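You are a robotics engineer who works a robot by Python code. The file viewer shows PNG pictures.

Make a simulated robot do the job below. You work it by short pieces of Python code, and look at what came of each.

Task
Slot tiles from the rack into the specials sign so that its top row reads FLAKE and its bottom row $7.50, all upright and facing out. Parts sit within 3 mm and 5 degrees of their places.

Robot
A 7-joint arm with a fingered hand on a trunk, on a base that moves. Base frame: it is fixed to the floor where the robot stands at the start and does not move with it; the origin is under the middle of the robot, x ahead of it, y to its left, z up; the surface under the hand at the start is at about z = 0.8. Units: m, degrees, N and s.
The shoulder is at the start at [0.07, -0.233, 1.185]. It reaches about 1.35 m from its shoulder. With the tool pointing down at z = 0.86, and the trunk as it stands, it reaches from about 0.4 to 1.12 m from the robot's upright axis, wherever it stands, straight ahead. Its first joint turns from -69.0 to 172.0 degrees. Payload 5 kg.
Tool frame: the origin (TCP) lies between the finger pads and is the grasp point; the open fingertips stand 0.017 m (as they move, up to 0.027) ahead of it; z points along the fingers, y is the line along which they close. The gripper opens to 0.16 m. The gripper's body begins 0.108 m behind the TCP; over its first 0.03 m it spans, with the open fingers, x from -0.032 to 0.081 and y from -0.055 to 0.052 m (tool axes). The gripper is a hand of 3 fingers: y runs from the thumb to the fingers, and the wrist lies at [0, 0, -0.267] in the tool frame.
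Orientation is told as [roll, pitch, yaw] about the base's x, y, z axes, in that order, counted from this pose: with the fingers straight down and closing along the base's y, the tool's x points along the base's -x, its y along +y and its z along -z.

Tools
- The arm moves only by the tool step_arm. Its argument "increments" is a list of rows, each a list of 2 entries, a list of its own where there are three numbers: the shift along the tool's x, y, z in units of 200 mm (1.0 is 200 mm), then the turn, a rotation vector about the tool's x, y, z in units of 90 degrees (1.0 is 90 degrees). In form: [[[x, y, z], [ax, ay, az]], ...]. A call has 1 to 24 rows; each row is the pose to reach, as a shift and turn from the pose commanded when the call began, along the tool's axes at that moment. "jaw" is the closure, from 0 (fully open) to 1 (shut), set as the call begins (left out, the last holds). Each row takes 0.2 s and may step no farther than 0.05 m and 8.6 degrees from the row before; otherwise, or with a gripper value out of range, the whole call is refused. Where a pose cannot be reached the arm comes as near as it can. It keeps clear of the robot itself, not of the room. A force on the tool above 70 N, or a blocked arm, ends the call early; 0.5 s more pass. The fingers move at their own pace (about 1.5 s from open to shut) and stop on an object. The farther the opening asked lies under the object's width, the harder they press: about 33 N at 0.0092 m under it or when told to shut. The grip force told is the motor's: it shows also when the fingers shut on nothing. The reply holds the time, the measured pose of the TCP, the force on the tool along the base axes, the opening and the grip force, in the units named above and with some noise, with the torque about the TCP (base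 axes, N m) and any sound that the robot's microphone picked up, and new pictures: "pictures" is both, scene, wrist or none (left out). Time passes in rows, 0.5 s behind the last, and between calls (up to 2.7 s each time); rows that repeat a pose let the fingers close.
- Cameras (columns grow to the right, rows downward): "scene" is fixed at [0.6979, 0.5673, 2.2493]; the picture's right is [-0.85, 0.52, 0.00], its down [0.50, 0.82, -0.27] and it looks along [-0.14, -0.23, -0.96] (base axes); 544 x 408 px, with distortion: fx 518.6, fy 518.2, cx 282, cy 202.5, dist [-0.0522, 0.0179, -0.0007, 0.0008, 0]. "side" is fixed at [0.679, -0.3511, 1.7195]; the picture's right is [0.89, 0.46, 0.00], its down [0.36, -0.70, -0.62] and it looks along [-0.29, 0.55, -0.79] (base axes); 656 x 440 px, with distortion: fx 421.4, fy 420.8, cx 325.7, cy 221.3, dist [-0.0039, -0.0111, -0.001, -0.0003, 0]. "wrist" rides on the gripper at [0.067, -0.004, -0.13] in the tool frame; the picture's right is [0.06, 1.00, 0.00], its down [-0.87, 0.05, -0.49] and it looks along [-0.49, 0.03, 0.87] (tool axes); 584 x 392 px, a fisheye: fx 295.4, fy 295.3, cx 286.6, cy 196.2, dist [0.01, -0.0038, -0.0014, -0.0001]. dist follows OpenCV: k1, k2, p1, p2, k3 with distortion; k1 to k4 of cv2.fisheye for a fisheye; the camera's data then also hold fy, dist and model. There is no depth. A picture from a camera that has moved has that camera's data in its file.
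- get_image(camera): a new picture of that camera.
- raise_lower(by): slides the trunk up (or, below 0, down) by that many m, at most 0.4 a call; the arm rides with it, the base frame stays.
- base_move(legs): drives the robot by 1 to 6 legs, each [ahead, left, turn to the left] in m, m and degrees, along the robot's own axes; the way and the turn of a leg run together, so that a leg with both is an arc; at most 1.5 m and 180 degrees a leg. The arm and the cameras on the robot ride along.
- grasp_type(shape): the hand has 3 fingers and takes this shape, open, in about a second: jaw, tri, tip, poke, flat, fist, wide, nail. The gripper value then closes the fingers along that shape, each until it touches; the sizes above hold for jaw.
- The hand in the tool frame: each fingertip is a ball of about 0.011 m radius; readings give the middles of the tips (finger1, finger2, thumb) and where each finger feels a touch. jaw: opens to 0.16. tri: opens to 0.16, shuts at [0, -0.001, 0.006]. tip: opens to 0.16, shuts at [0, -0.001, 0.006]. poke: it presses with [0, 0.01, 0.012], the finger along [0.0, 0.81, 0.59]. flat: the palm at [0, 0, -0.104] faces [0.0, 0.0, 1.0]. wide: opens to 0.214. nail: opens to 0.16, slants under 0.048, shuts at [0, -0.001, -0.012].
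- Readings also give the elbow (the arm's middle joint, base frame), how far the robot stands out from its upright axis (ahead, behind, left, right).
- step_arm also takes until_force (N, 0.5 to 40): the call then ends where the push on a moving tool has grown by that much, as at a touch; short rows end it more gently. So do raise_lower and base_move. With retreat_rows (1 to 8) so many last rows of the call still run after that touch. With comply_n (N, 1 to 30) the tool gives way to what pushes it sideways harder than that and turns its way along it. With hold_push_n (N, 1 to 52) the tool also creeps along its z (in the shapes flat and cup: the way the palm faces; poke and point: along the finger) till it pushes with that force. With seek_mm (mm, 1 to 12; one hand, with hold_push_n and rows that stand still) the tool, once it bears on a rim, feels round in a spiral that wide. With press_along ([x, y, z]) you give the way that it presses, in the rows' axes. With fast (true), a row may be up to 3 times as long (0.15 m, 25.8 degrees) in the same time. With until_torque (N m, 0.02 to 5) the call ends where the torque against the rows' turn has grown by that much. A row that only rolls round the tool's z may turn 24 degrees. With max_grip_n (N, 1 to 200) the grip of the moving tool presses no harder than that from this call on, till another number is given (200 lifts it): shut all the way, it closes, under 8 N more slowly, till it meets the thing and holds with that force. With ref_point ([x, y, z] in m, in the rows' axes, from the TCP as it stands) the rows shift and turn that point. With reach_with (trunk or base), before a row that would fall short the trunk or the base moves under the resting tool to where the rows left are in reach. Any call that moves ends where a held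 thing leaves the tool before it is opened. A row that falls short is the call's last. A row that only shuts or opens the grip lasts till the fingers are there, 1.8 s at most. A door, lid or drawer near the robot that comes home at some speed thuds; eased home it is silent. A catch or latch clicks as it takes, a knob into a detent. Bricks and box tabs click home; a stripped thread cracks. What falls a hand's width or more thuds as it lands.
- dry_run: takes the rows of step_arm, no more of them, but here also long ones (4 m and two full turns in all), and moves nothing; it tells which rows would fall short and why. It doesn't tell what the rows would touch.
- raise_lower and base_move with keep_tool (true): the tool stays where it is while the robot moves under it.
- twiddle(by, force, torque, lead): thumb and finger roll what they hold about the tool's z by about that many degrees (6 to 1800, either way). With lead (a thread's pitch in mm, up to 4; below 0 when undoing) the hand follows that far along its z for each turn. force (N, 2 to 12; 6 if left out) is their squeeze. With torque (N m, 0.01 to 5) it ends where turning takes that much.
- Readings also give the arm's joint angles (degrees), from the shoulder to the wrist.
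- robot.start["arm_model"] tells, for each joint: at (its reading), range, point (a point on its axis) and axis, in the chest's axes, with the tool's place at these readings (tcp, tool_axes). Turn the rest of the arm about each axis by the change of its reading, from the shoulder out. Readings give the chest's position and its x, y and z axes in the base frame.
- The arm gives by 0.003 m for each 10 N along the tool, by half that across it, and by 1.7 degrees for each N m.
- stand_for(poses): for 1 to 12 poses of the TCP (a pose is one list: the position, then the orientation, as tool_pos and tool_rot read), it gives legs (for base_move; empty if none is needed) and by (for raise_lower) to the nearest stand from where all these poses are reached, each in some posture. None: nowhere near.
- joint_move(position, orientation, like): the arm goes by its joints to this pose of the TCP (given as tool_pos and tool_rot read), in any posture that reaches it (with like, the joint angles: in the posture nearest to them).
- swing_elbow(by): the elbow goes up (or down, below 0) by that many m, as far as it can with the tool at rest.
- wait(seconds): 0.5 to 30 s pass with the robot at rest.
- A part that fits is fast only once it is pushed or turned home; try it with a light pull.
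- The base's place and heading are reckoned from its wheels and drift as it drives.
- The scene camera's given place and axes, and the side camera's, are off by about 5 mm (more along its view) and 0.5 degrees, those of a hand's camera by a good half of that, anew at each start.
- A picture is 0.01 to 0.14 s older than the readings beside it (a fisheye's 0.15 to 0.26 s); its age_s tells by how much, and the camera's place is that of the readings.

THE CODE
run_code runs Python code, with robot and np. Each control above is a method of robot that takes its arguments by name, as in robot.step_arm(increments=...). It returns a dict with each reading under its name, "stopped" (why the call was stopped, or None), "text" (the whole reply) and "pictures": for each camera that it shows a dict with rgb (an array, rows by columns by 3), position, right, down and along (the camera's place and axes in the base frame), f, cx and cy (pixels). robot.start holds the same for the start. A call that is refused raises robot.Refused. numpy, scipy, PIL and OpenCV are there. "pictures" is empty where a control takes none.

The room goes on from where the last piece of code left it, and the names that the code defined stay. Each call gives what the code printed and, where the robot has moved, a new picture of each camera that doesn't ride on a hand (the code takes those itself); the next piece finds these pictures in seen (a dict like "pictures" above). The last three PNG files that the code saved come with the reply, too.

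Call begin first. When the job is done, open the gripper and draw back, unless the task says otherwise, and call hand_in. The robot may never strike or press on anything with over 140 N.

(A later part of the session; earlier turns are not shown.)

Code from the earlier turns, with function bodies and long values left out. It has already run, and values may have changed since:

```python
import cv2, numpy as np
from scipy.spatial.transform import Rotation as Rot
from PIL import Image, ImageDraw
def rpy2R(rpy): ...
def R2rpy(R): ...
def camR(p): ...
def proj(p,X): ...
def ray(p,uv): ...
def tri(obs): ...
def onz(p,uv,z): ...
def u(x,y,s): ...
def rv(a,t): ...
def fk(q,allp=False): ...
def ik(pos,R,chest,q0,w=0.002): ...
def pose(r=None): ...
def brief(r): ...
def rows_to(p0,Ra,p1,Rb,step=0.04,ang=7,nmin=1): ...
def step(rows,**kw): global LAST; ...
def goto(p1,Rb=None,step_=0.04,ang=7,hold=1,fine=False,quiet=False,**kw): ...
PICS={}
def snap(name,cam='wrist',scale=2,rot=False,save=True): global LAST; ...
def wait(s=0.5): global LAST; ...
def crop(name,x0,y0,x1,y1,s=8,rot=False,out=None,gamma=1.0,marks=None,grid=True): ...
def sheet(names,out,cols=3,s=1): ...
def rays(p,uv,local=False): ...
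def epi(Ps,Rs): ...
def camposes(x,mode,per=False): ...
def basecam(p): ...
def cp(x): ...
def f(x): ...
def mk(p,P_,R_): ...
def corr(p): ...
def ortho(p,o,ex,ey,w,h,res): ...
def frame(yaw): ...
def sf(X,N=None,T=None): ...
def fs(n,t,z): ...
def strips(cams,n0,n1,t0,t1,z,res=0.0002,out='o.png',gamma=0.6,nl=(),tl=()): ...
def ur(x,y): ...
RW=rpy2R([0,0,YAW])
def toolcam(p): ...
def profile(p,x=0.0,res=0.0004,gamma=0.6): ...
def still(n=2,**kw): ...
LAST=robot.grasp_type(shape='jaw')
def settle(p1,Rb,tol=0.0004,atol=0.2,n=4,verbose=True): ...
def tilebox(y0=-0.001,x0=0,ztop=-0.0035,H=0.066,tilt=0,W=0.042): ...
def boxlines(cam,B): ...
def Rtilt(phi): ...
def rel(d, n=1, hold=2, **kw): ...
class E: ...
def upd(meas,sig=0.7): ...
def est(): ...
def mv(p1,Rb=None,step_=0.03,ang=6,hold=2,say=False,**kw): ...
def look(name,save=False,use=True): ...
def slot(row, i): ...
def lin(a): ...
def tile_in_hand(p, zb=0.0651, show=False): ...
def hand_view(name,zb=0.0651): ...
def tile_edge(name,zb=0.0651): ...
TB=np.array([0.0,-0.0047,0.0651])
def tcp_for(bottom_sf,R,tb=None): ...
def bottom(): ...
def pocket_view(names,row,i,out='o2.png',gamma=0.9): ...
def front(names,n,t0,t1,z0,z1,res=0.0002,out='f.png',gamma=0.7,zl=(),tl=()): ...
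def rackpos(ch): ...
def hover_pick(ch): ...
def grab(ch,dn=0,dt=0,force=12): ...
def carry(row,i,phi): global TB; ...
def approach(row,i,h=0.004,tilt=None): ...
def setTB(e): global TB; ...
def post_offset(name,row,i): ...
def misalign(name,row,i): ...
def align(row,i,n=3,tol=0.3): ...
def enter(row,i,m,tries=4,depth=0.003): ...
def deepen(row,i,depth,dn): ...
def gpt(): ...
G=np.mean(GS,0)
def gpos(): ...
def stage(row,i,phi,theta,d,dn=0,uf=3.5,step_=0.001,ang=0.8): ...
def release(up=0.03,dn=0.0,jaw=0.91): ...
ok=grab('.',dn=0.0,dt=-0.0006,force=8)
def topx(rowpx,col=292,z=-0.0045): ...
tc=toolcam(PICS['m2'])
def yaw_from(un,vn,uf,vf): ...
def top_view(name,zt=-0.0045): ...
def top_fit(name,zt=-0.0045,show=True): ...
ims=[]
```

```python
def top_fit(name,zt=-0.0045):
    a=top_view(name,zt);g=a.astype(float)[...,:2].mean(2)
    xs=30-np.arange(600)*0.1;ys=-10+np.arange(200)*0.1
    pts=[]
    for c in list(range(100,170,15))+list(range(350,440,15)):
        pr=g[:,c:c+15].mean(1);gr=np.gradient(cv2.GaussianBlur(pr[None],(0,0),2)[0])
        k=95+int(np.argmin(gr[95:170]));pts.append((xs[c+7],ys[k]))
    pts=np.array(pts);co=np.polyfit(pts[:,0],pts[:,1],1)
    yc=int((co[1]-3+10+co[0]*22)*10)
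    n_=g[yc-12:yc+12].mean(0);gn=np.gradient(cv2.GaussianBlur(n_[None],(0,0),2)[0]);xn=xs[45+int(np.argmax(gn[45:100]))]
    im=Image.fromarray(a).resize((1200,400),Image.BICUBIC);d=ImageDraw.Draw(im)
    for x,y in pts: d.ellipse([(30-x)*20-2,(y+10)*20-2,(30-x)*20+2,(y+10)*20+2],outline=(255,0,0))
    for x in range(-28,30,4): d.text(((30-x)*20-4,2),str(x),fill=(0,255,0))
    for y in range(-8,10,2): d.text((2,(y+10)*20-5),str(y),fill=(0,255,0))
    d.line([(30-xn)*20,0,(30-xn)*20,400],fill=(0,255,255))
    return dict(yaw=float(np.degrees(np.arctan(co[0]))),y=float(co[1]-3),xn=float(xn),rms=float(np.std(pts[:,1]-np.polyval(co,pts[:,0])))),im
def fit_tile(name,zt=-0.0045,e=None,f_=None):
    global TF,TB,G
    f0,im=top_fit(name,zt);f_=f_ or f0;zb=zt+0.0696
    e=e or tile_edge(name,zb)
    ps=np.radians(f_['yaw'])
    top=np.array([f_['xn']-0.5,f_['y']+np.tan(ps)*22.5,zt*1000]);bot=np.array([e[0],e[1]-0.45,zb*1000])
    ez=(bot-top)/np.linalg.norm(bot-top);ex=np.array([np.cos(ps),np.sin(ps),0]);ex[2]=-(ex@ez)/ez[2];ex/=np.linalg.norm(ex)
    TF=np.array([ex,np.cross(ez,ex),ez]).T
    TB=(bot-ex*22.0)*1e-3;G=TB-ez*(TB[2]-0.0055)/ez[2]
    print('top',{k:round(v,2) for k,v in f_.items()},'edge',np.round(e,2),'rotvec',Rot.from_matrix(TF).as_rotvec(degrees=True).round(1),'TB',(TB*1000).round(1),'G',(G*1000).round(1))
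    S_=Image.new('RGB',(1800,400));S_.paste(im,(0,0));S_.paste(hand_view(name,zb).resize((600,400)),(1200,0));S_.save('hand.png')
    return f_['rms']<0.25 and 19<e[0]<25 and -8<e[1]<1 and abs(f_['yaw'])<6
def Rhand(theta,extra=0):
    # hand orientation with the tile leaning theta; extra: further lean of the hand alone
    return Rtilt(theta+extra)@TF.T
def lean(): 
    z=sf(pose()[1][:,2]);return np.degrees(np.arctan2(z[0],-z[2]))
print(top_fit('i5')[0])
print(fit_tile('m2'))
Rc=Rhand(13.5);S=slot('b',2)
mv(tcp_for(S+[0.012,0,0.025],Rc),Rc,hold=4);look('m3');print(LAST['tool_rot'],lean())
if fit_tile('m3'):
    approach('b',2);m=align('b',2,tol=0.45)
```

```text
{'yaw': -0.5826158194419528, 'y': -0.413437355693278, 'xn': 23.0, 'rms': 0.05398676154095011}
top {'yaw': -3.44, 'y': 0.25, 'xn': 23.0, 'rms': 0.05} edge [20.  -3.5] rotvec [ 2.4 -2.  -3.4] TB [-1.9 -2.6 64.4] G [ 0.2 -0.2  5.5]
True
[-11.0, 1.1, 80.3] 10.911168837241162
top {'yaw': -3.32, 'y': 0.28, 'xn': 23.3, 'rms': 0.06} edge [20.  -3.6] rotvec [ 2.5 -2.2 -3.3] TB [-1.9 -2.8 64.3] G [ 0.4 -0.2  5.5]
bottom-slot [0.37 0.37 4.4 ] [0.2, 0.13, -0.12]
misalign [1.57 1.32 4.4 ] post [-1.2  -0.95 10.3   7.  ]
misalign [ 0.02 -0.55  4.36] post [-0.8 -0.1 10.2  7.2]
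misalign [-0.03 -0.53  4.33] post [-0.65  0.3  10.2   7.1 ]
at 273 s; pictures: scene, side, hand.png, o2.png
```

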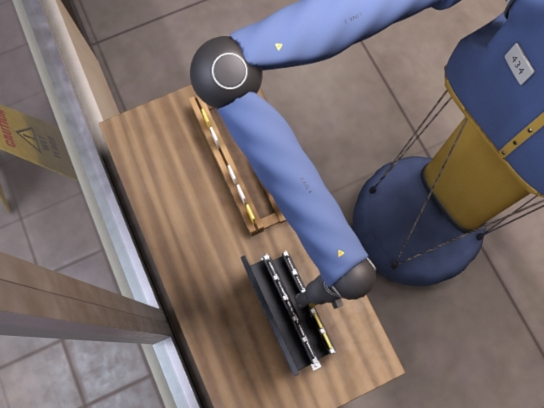

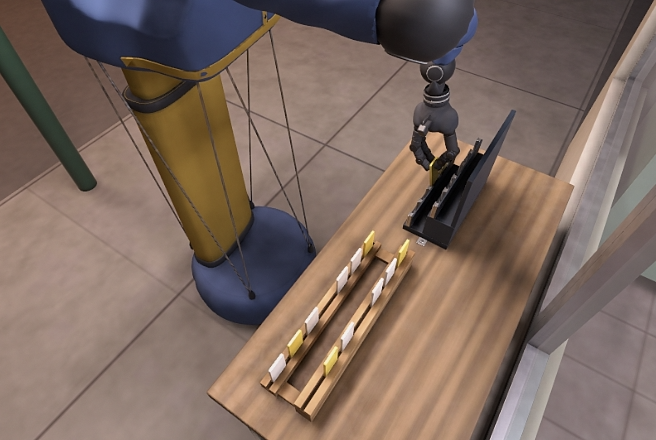

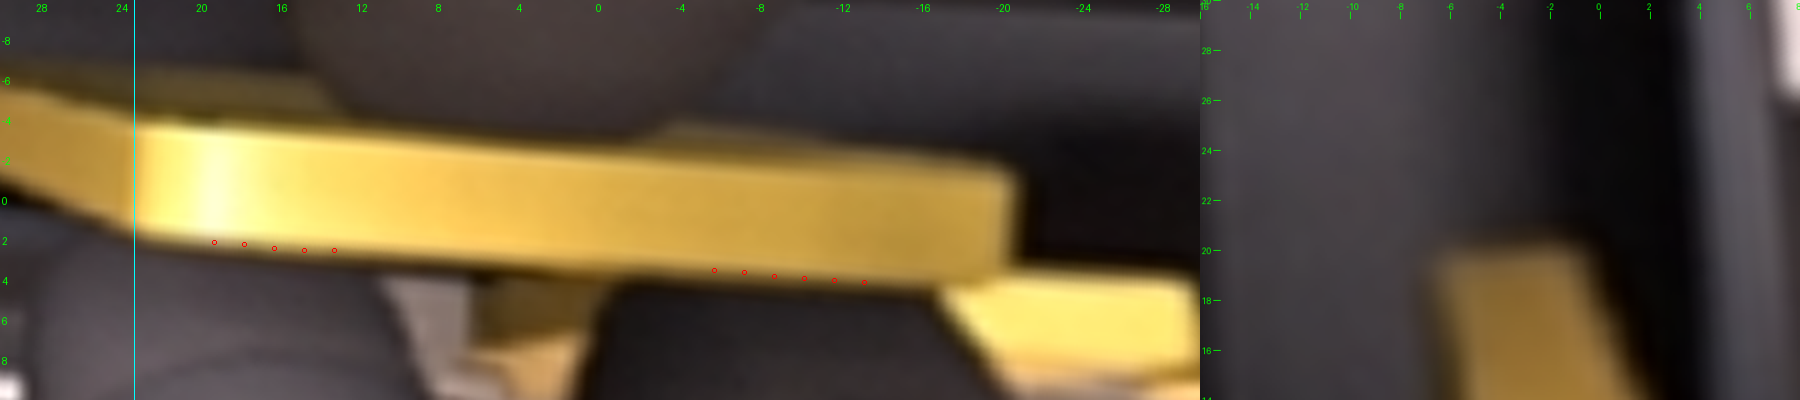

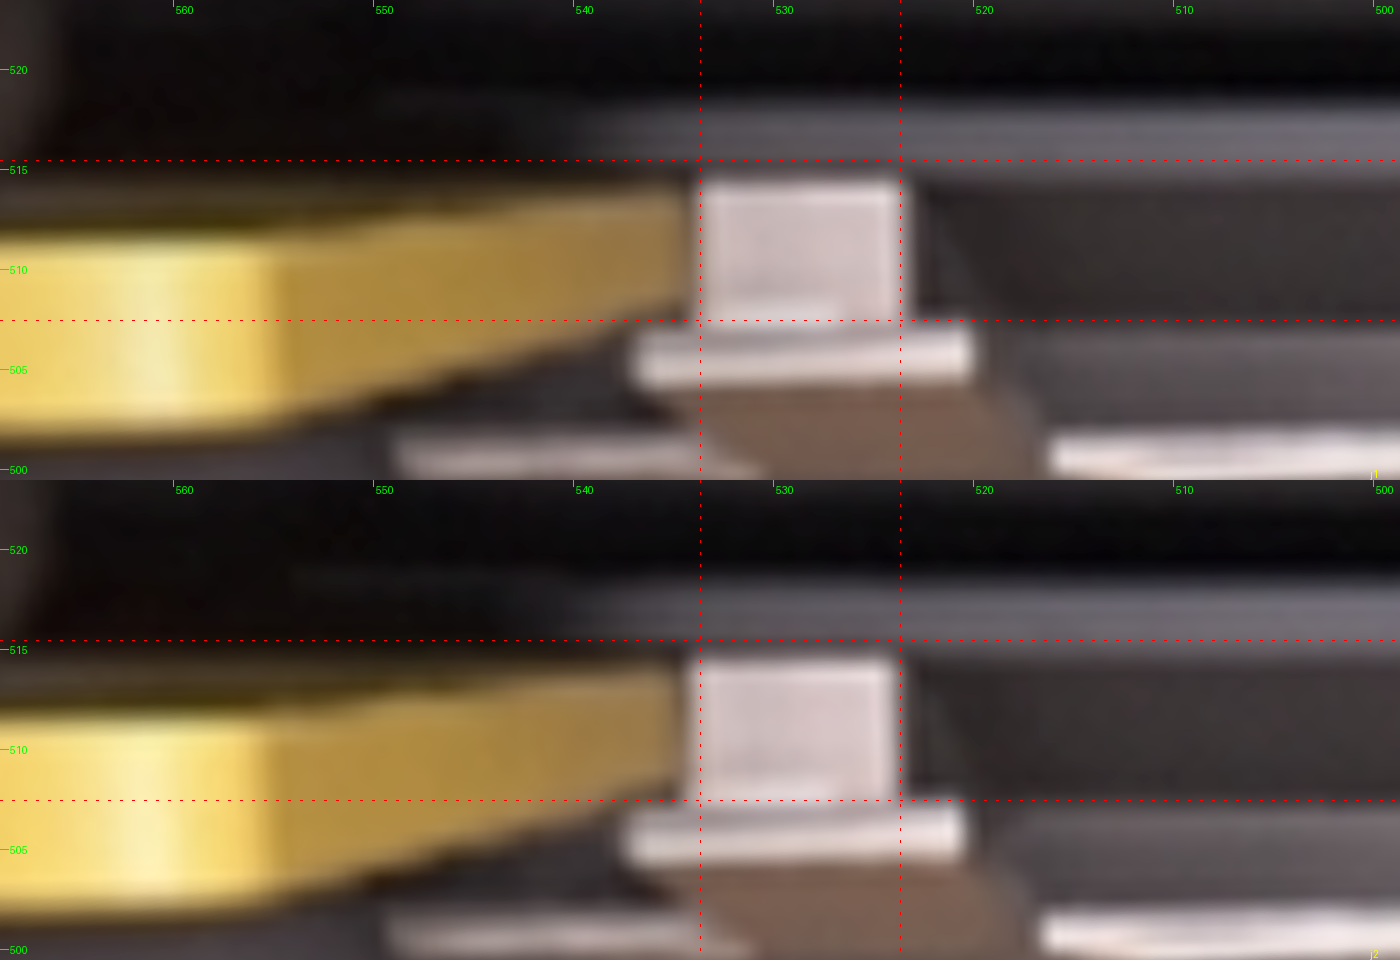

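```python
def stage(row,i,phi,theta,d,dn=0,uf=3.5,step_=0.001,ang=0.8):
    S=slot(row,i);th=np.radians(theta);Lg=np.linalg.norm(TB-G)
    g=np.array([S[0]+dn+0.0007-Lg*np.sin(th),gpos()[1],S[2]-d+Lg*np.cos(th)])
    Rb=Rhand(phi+Rot.from_matrix(TF).as_rotvec(degrees=True)[0])
    r=mv(fs(*g)-Rb@G,Rb,step_=step_,ang=ang,hold=4,until_force=uf)
    print('stage',phi,theta,d,'g',((gpos()-S)*1000).round(1),round(lean(),1),'F',None if 'mean force' not in r else sf(r['mean force']).round(1),r['torque'],r.get('touch'),r['width'])
    return r
def finish(row,i,plan,dn):
    for phi,th,d in plan:
        r=stage(row,i,phi,th,d,dn)
        if r['stopped']: return False
    return True
ok=enter('b',2,np.array([-0.25,-0.9]))
look('j3');pocket_view(['j2','j3'],'b',2);print(misalign('j3','b',2))
if ok:
    ok=finish('b',2,[(15,8,0.005),(18,4,0.011),(20,2.5,0.022)],-0.0007)
look('j4',save=True);
```

```text
try 0 depth 2.8 force [0.01, -0.04, -0.29] 
(array([ 0.6769,  0.174 , -2.9277]), array([-0.85,  0.35, 10.5 ,  7.5 ]))
stage 15 8 0.005 g [-8.3  0.  53.4] 14.6 F [-1.1  0.1 -0.1] [0.0, 0.07, -0.01] [[0.0149, 0.0022, 0.0077], [-0.0163, 0.0038, 0.0071], [0.0009, -0.0037, 0.0036]] 0.0008
stage 18 4 0.011 g [-4.2  0.1 47.7] 18.0 F [-1.5 -0.  -0. ] [0.03, 0.1, -0.02] [[0.0152, 0.0016, 0.0091], [-0.0154, 0.0043, 0.0083], [0.001, -0.0056, 0.0034]] 0.0009
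stage 20 2.5 0.022 g [-2.7  0.4 36.8] 19.9 F [-1.9  0.2  0.2] [-0.01, 0.13, -0.02] [[0.0146, 0.0014, 0.0089], [-0.016, 0.0036, 0.0072], [0.0015, -0.0046, 0.0033]] 0.0009
at 285 s; pictures: scene, side, o2.png, j4.png
```

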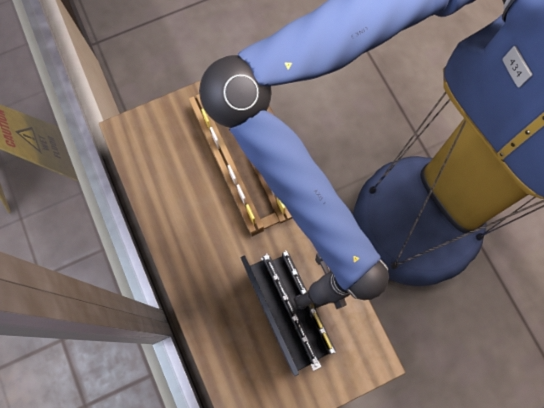

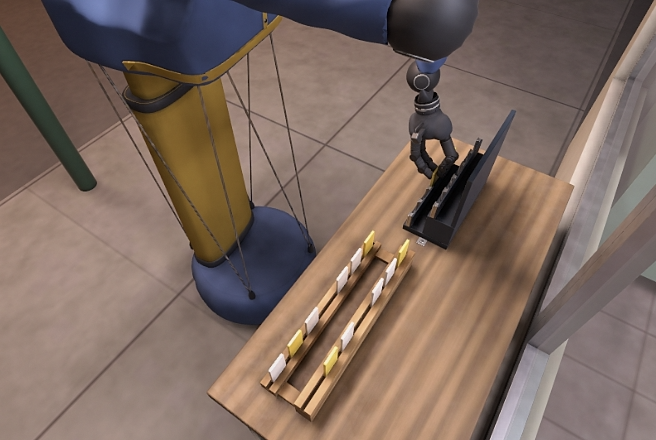

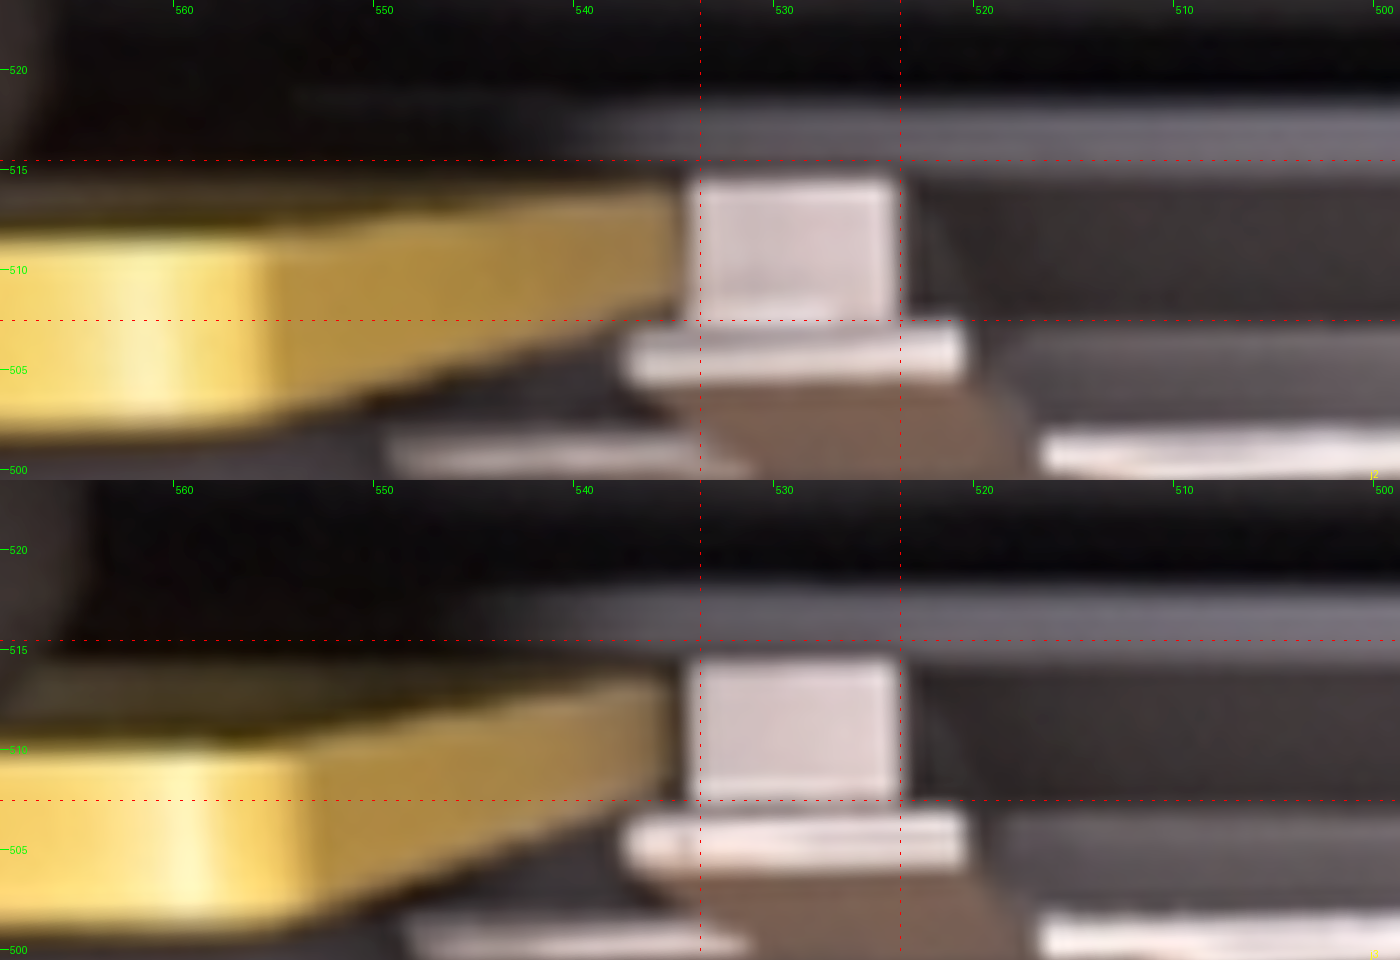

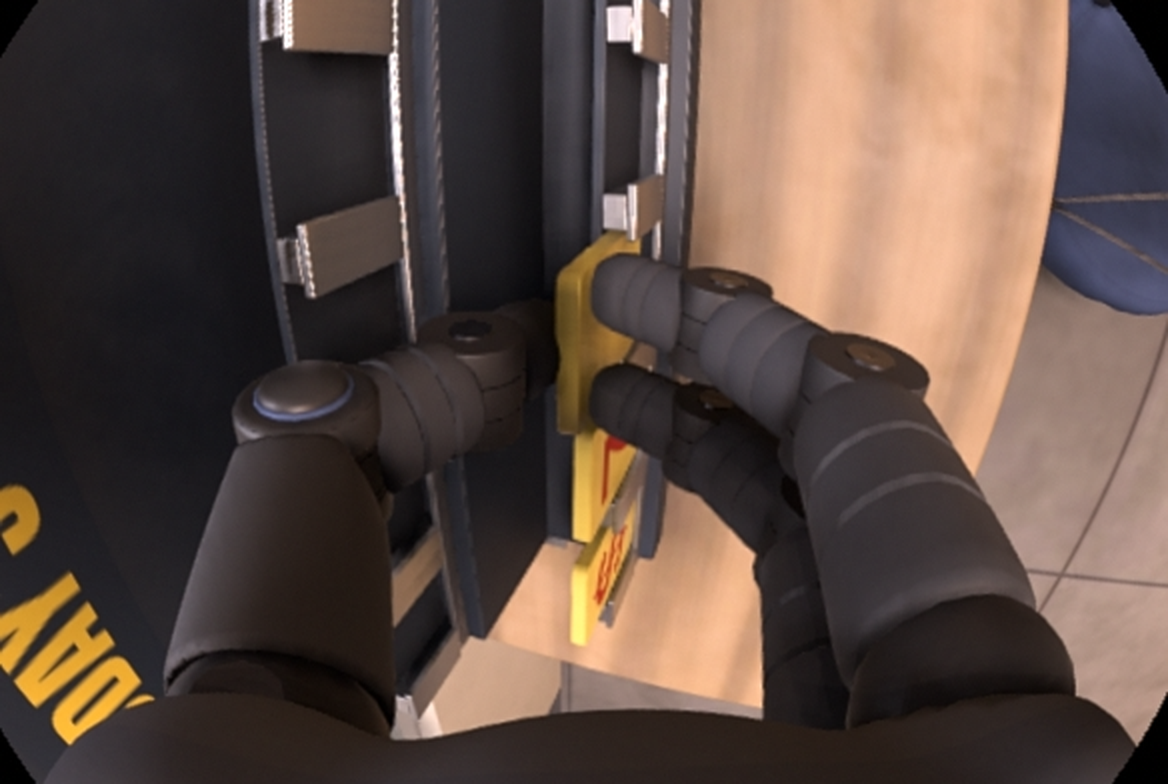

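```python
r=stage('b',2,20,1.5,0.031,-0.0007)
ok=release()
if ok:
    mv(fs(0.49,est()[1]/1000,1.02),RW,hold=0)
    hover_pick('5')
```

```text
stage 20 1.5 0.031 g [-1.6  0.5 28.1] 19.9 F [-2.1  0.2  0.2] [0.04, 0.11, 0.0] [[0.0149, 0.0033, 0.0092], [-0.0165, 0.0042, 0.0095], [0.0017, -0.005, 0.0019]] 0.0012
tool_pos=[0.5635, 0.5014, 0.8982] tool_rot=[-20.2, 0.7, 79.8] wrist_force=[0.2, 0.4, -0.3] mean force=[-0.64, 0.1, 0.05] torque=[0.03, 0.02, -0.01] width=0.0139 grasp_force=0.0 ["joints allow a turn about the tool's z of: [150.0, -200.0]"]
hover [459.3 283.2 901.3] [-0.2, -0.1, 83.8] [89.5, 39.0, -121.2, 119.0, -61.9, -15.4, -6.8]
at 300 s; pictures: scene, side, rel.png, rack.png
```

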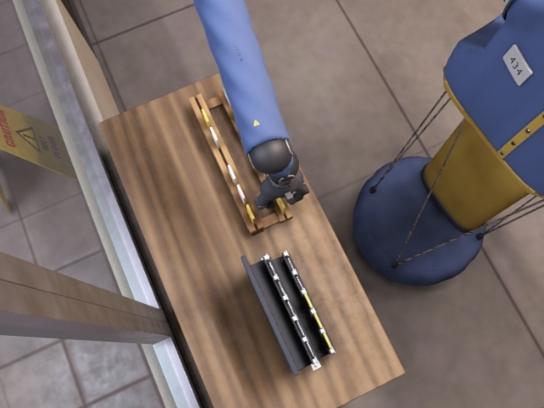

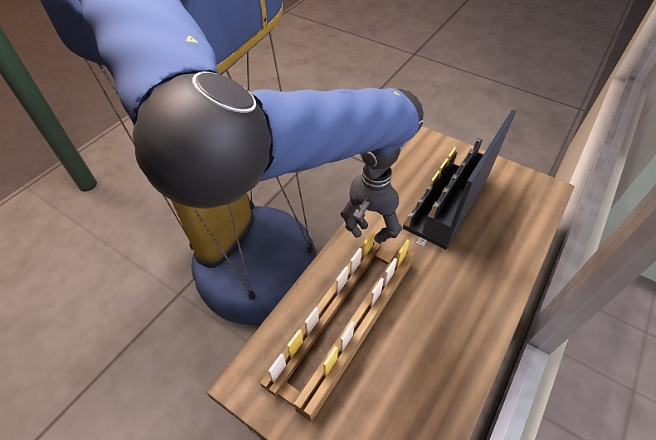

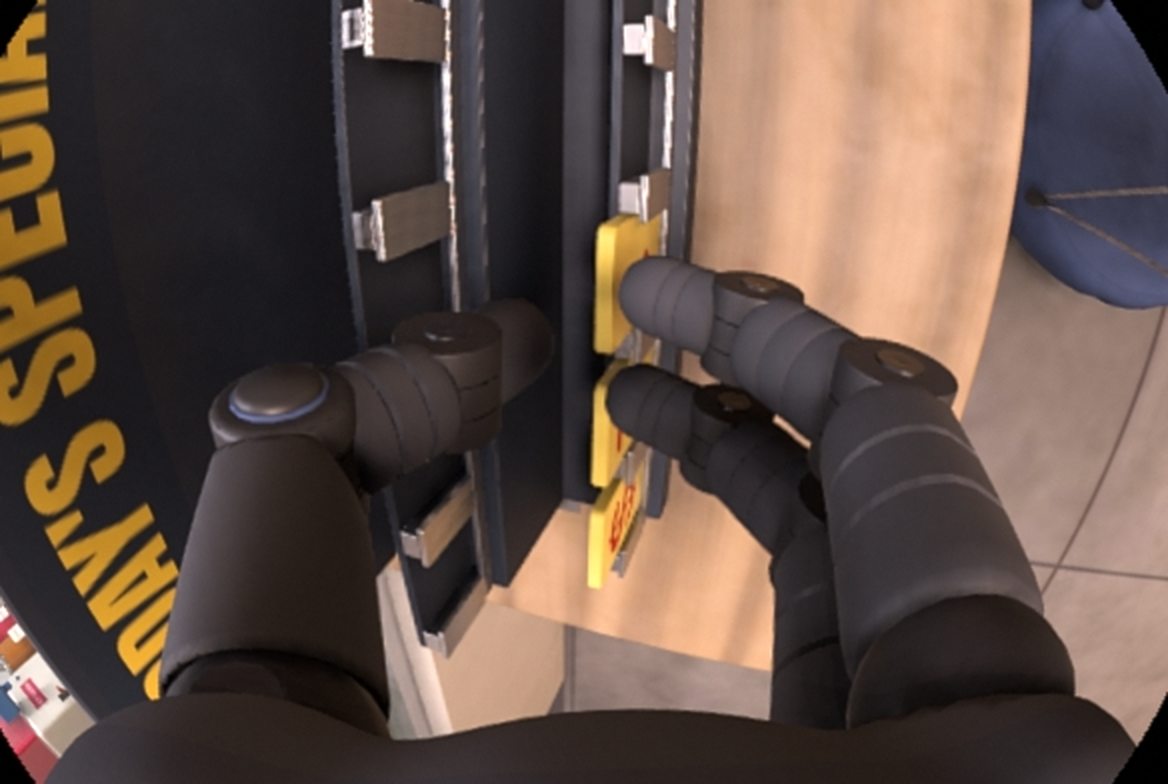

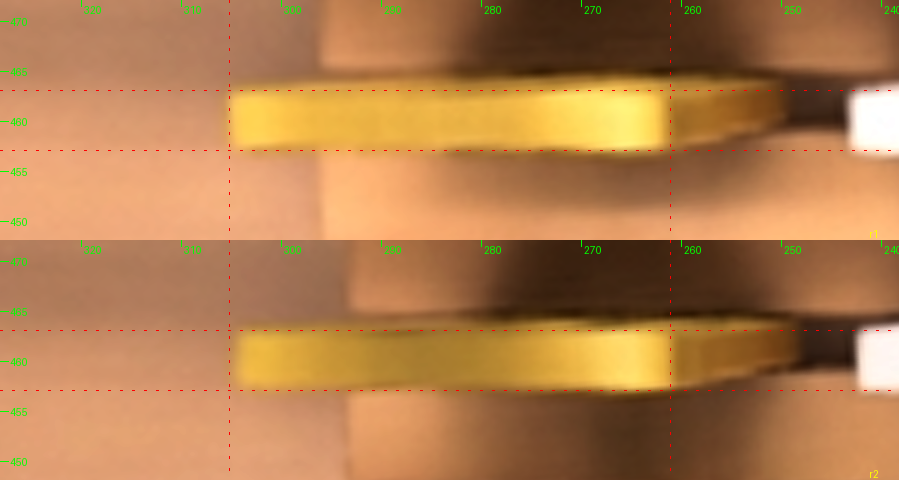

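```python
def carry(row,i,theta,zt=-0.0045):
    global TB,TF
    TF=Rot.from_euler('x',3.3,degrees=True).as_matrix();TB=np.array([0.0,-0.0040,zt+0.0696])
    S=slot(row,i);Rc=Rhand(theta)
    if row=='b':
        off=np.array([0.012,0,0.025])
        if est()[1]<330: mv(fs(0.50,0.33,1.02),hold=0)
        mv(fs(0.50,S[1],1.02),Rc,hold=0)
    else:
        off=np.array([-0.012,0,0.02])
        mv(fs(0.52,0.33,1.05),Rc,hold=0)
        mv(fs(0.52,S[1],1.05),Rc,hold=0)
    mv(tcp_for(S+off,Rc),Rc,step_=0.015,hold=3)
    wait(5);look('m1')
    if not fit_tile('m1',zt): return False
    Rc=Rhand(theta);mv(tcp_for(S+off,Rc),Rc,hold=4);wait(1);look('m2')
    ok=fit_tile('m2',zt);print(LAST['tool_rot'],round(lean(),1),LAST['fingertips'])
    return ok
ok=grab('5',dn=0.0,dt=-0.0002,force=12);print(ok)
if ok and carry('b',3,10):
    approach('b',3);m=align('b',3,tol=0.45)
```

```text
grip at [459.2 282.8 876.9]
tool_pos=[0.4867, 0.2325, 0.8784] tool_rot=[-0.2, -0.1, 83.8] wrist_force=[0.6, -0.3, 0.5] mean force=[-0.24, 0.03, 0.02] torque=[0.0, -0.01, -0.03] width=0.0013 grasp_force=11.3 ['touch: [[0.0155, 0.0028, 0.0057], [-0.0143, 0.0036, 0.0059], [-0.0009, -0.0026, 0.0049]]', "joints allow a turn about the tool's z of: [180.0, -170.0]"]
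True
top {'yaw': -0.06, 'y': 0.41, 'xn': 22.2, 'rms': 0.07} edge [21.7 -1.8] rotvec [ 2.2  0.  -0.1] TB [-0.3 -2.2 65.1] G [-0.3  0.   5.5]
top {'yaw': -0.09, 'y': 0.42, 'xn': 22.2, 'rms': 0.07} edge [21.7 -1.7] rotvec [ 2.1  0.  -0.1] TB [-0.3 -2.1 65.1] G [-0.3  0.1  5.5]
[-7.9, -0.3, 83.9] 7.9 [[0.0152, 0.0116, 0.0053], [-0.0148, 0.0109, 0.0065], [-0.0002, -0.0121, 0.0051]]
bottom-slot [-0.05 -0.38  4.27] [-0.18, -0.06, -0.35]
misalign [ 0.1  -0.88  4.27] post [-0.15  0.5  10.4   7.3 ]
misalign [ 0.79 -0.62  4.17] post [-0.7  0.6 10.6  7.2]
misalign [0.59 0.46 4.26] post [-0.95  0.   10.4   7.3 ]
at 325 s; pictures: scene, side, hand.png, o2.png
```

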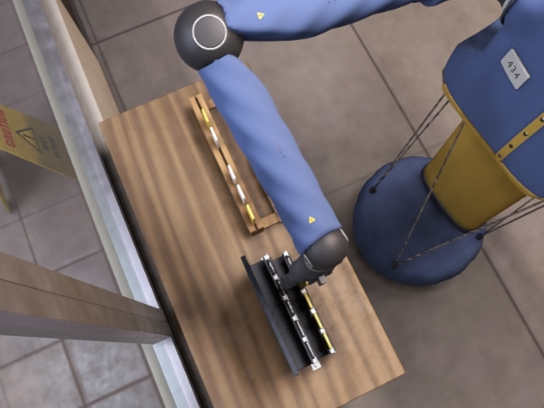

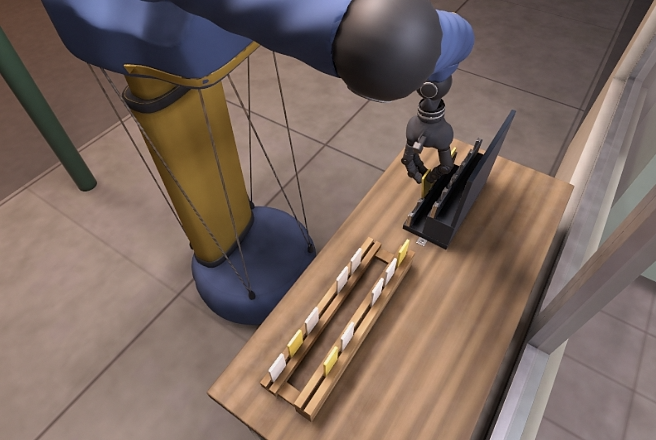

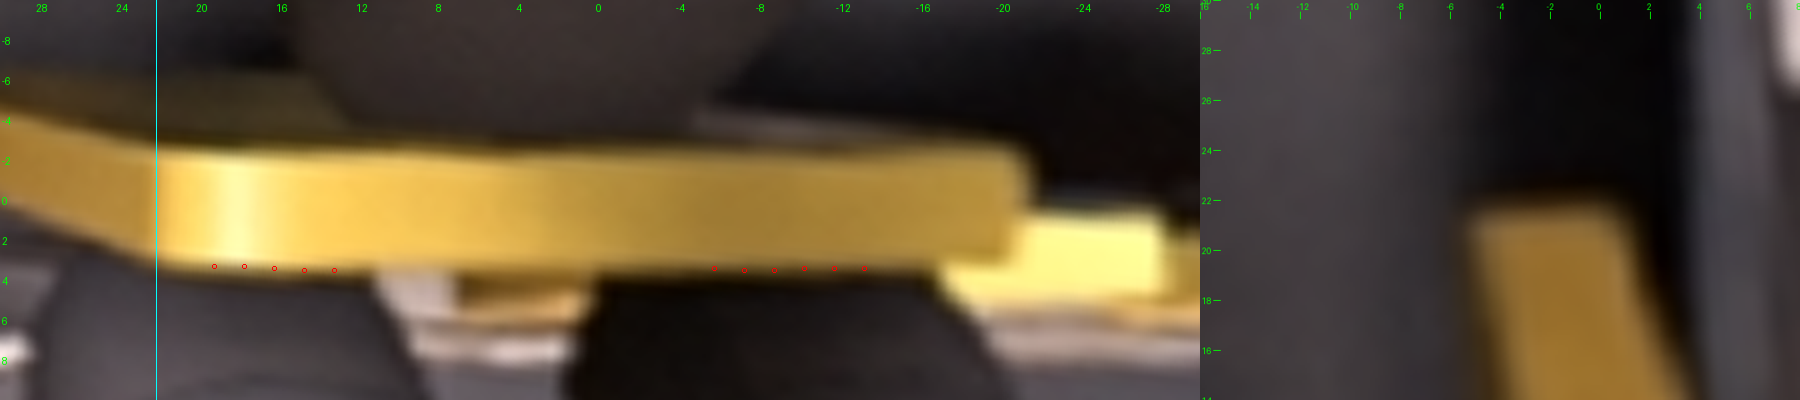

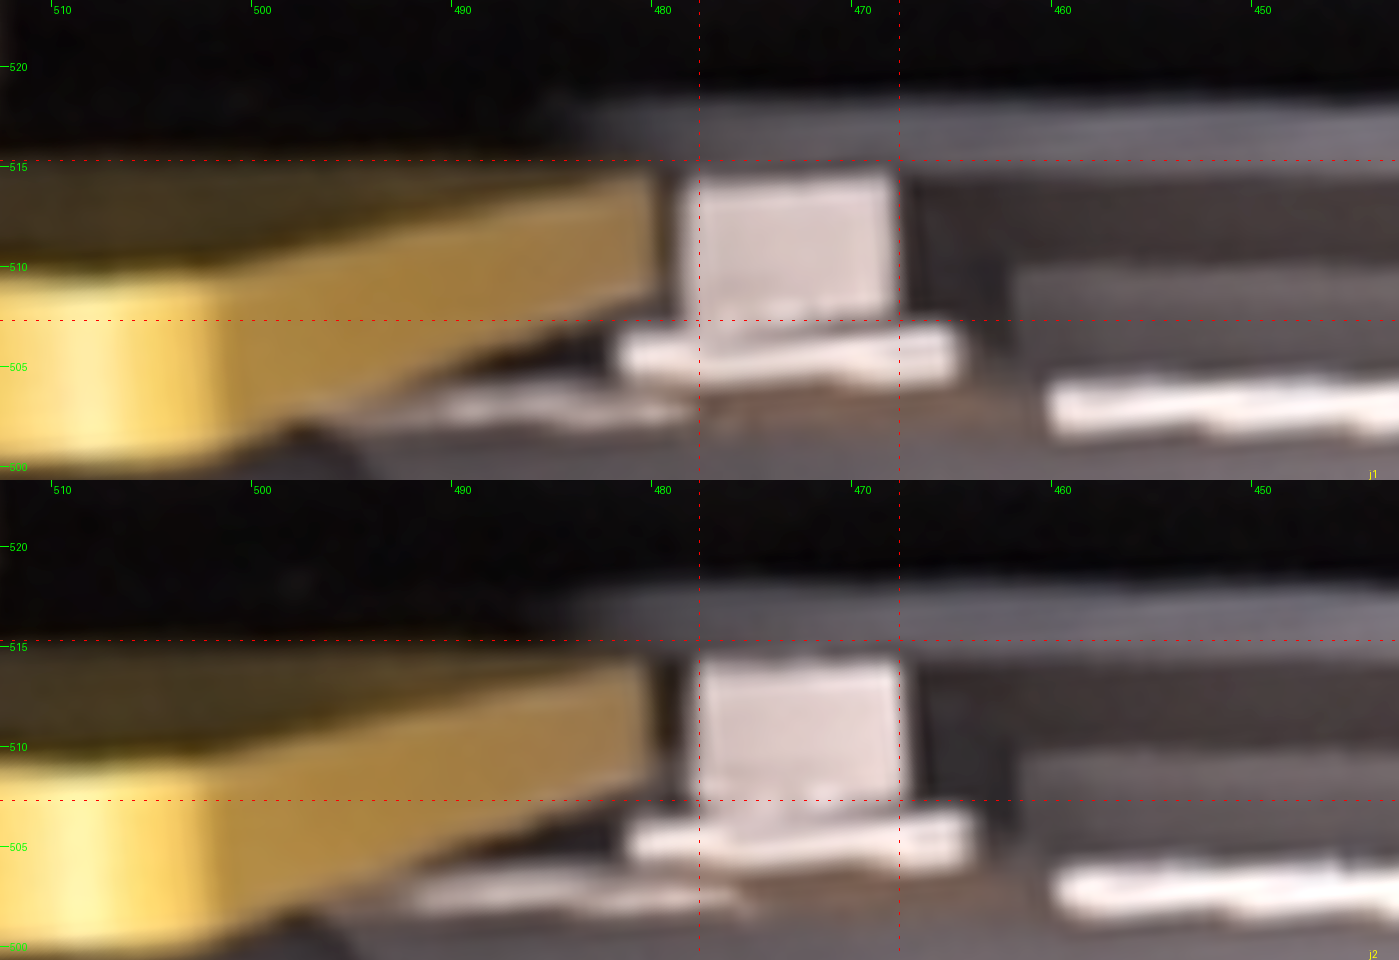

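```python
ok=enter('b',3,np.array([0.5,0.3]))
if ok: ok=finish('b',3,[(11,4,0.010),(13,1.5,0.030)],-0.0007)
if ok: ok=release()
if ok:
    mv(fs(0.49,est()[1]/1000,1.02),RW,hold=0)
    mv(fs(0.50,0.30,1.02),RW,hold=0)
    hover_pick('0')
```

```text
try 0 depth 2.9 force [-0.05, 0.36, -0.07] 
stage 11 4 0.01 g [-4.3 -0.6 49.5] 10.9 F [-0.9  0.9  0.4] [0.06, 0.07, 0.02] [[0.0145, 0.0033, 0.007], [-0.015, 0.0025, 0.0069], [0.0, -0.0035, 0.0038]] 0.0009
stage 13 1.5 0.03 g [-1.5 -0.7 29.5] 12.6 F [-1.6  2.   0.9] [0.03, 0.08, 0.06] [[0.015, 0.0029, 0.0074], [-0.0155, 0.0032, 0.008], [0.0005, -0.0039, 0.0023]] 0.001
tool_pos=[0.5586, 0.4431, 0.8978] tool_rot=[-12.8, 0.2, 83.3] wrist_force=[-1.0, -0.8, -0.1] mean force=[-0.44, 0.43, 0.37] torque=[0.01, 0.0, -0.01] width=0.0152 grasp_force=0.1 ["joints allow a turn about the tool's z of: [160.0, -190.0]"]
hover [549.2 282.6 936. ] [-0.1, 0.1, 83.6] [95.8, 38.0, -120.4, 111.6, -63.5, -5.5, -11.9]
at 349 s; pictures: scene, side, rel.png, rack.png
```

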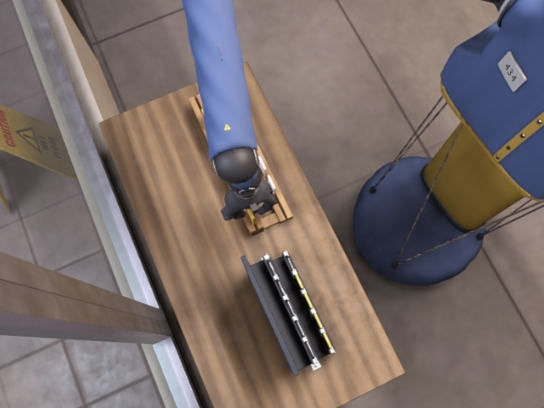

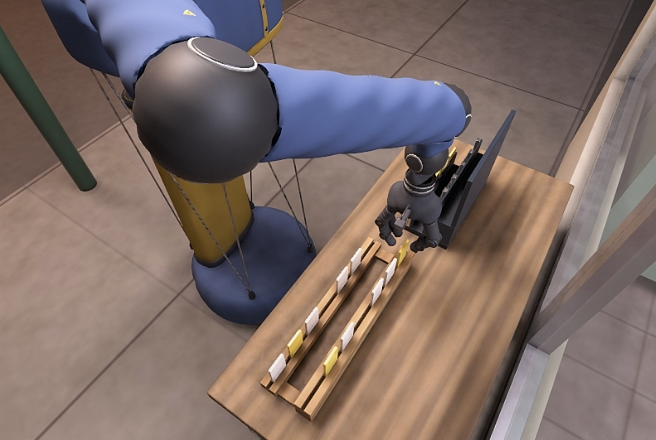

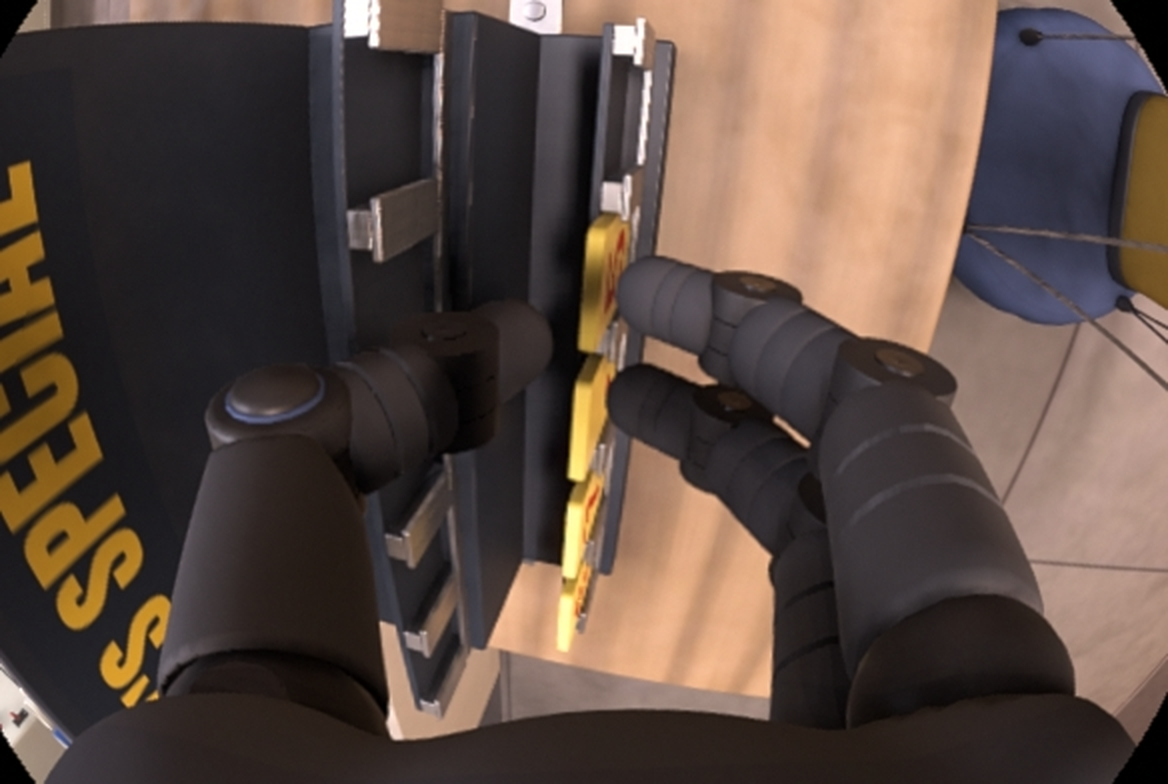

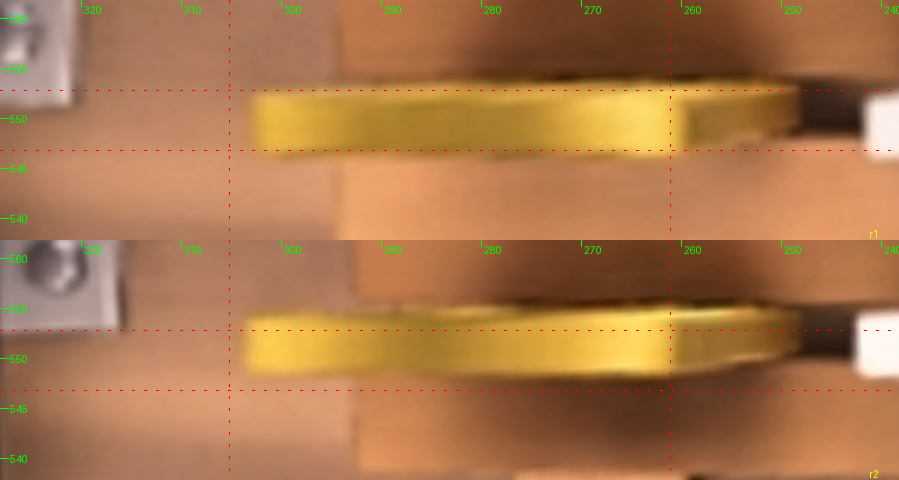

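```python
ok=grab('0',dn=0.0005,dt=-0.001,force=12);print(ok)
if ok and carry('b',4,10):
    approach('b',4);print(misalign('j1','b',4),misalign('j2','b',4))
```

```text
grip at [549.3 282.2 911.6]
tool_pos=[0.5774, 0.2217, 0.9123] tool_rot=[-0.1, 0.1, 83.6] wrist_force=[-0.8, 0.4, 0.0] mean force=[-0.27, -0.09, 0.04] torque=[-0.01, -0.01, -0.03] width=0.003 grasp_force=11.8 ['touch: [[0.0148, 0.0031, 0.0065], [-0.0152, 0.0025, 0.0064], [0.0006, -0.0035, 0.0044]]', "joints allow a turn about the tool's z of: [190.0, -160.0]"]
True
top {'yaw': 0.69, 'y': 0.07, 'xn': 22.8, 'rms': 0.09} edge [21.7 -0.9] rotvec [ 1.4 -0.5  0.7] TB [-0.3 -1.6 64.9] G [ 0.2 -0.2  5.5]
top {'yaw': 0.65, 'y': 0.03, 'xn': 22.9, 'rms': 0.08} edge [21.7 -0.9] rotvec [ 1.3 -0.6  0.7] TB [-0.3 -1.6 64.9] G [ 0.3 -0.2  5.5]
[-8.7, 0.5, 84.1] 8.7 [[0.0156, 0.012, 0.0058], [-0.0151, 0.0114, 0.0056], [0.0002, -0.0119, 0.0046]]
bottom-slot [ 0.35 -0.28  4.48] [-0.08, 0.16, -0.35]
(array([-0.2849, -0.1747, 14.0136]), array([ 0.25, -0.05, 10.3 ,  7.3 ])) (array([ 0.7492, -0.4815,  4.4776]), array([-0.4,  0.2, 10.4,  7.2]))
at 371 s; pictures: scene, side, hand.png, o2.png
```

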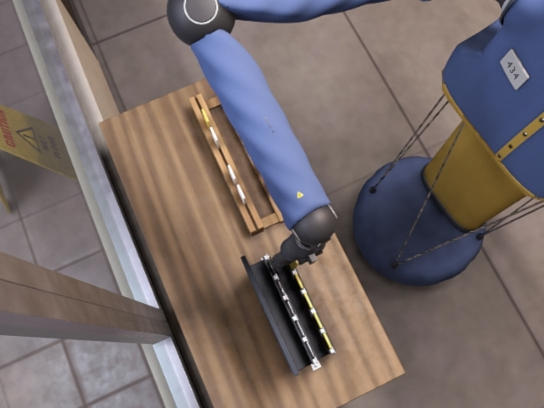

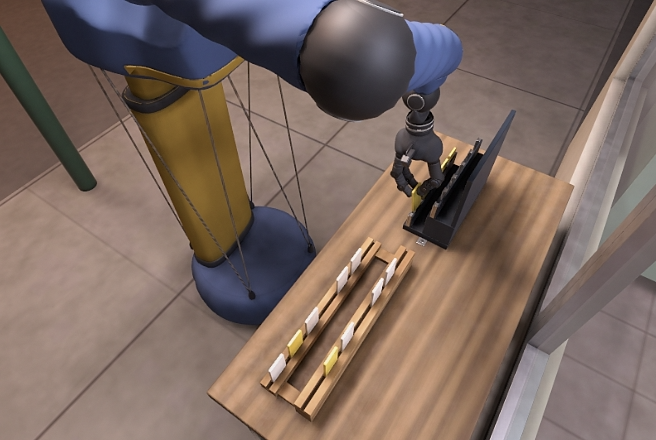

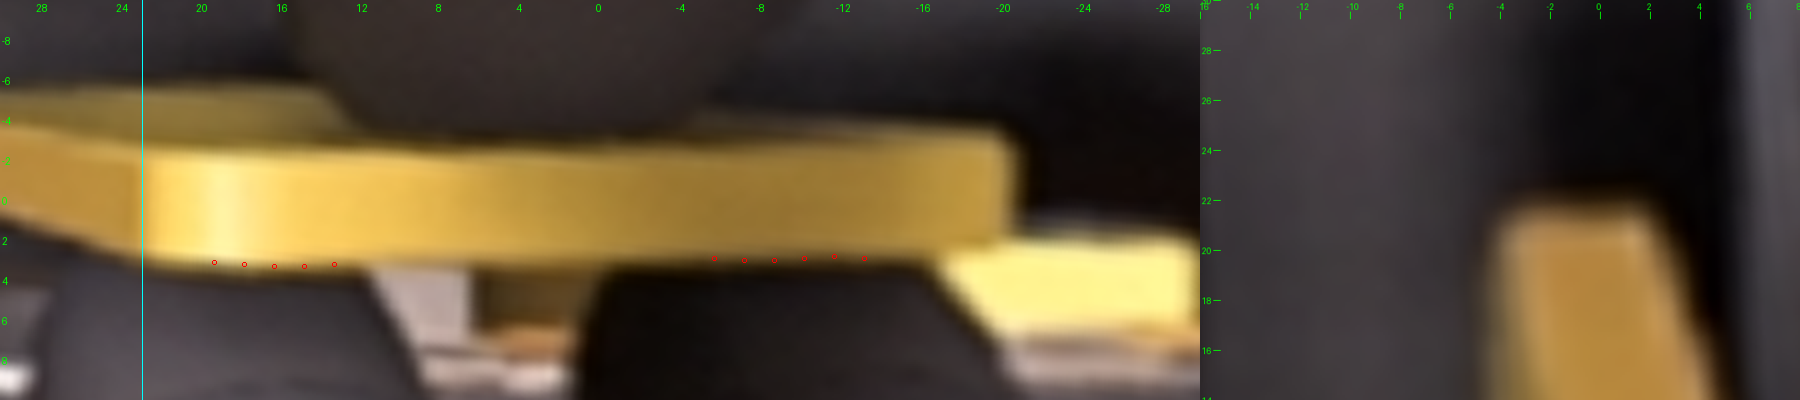

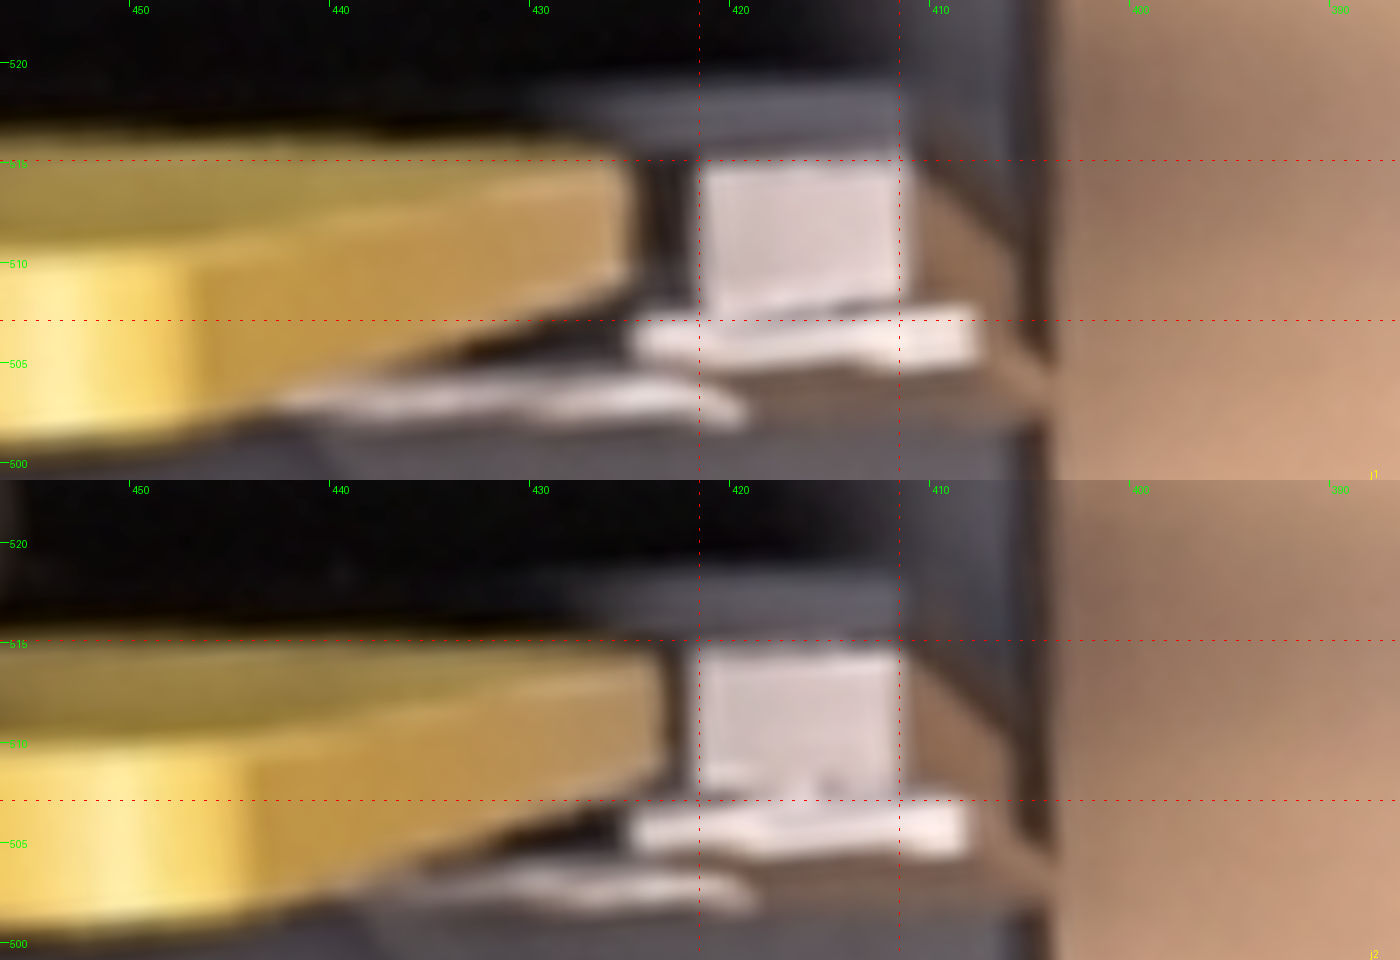

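```python
ok=enter('b',4,np.array([0.25,-0.7]))
if ok: ok=finish('b',4,[(11,4,0.010),(13,1.5,0.030)],-0.0003)
if ok: ok=release()
if ok:
    mv(fs(0.50,est()[1]/1000,1.04),RW,hold=0)
    mv(fs(0.56,0.45,1.13),RW,hold=1,jaw=0.3)
    mv(fs(0.595,0.50,1.13),RW,hold=5);look('bd1')
    mv(fs(0.595,0.62,1.13),RW,hold=5);look('bd2')
    mv(fs(0.56,0.55,1.13),RW,hold=5);look('bd3')
    strips(['bd1','bd2','bd3','v2','v3'],0.600,0.635,0.40,0.715,1.058,res=0.0002,out='o1.png',nl=(0.612,))
```

```text
try 0 depth 2.8 force [0.09, -0.15, -0.22] 
stage 11 4 0.01 g [-3.9  0.3 48.9] 10.9 F [-0.9 -0.5  0.1] [0.06, 0.06, -0.02] [[0.0152, 0.0029, 0.0074], [-0.0141, 0.0025, 0.0067], [-0.0002, -0.0021, 0.0043]] 0.0018
stage 13 1.5 0.03 g [-1.4  0.2 29.3] 12.8 F [-1.7  0.1  0.1] [0.04, 0.09, 0.03] [[0.0144, 0.004, 0.0072], [-0.0154, 0.0032, 0.008], [-0.0003, -0.0042, 0.0029]] 0.0018
tool_pos=[0.5517, 0.3892, 0.8983] tool_rot=[-12.9, 1.0, 84.5] wrist_force=[0.5, -0.2, 0.6] mean force=[-0.35, 0.33, 0.06] torque=[0.01, 0.03, -0.02] width=0.014 grasp_force=0.1 ["joints allow a turn about the tool's z of: [170.0, -190.0]"]
at 396 s; pictures: scene, side, rel.png, o1.png
```

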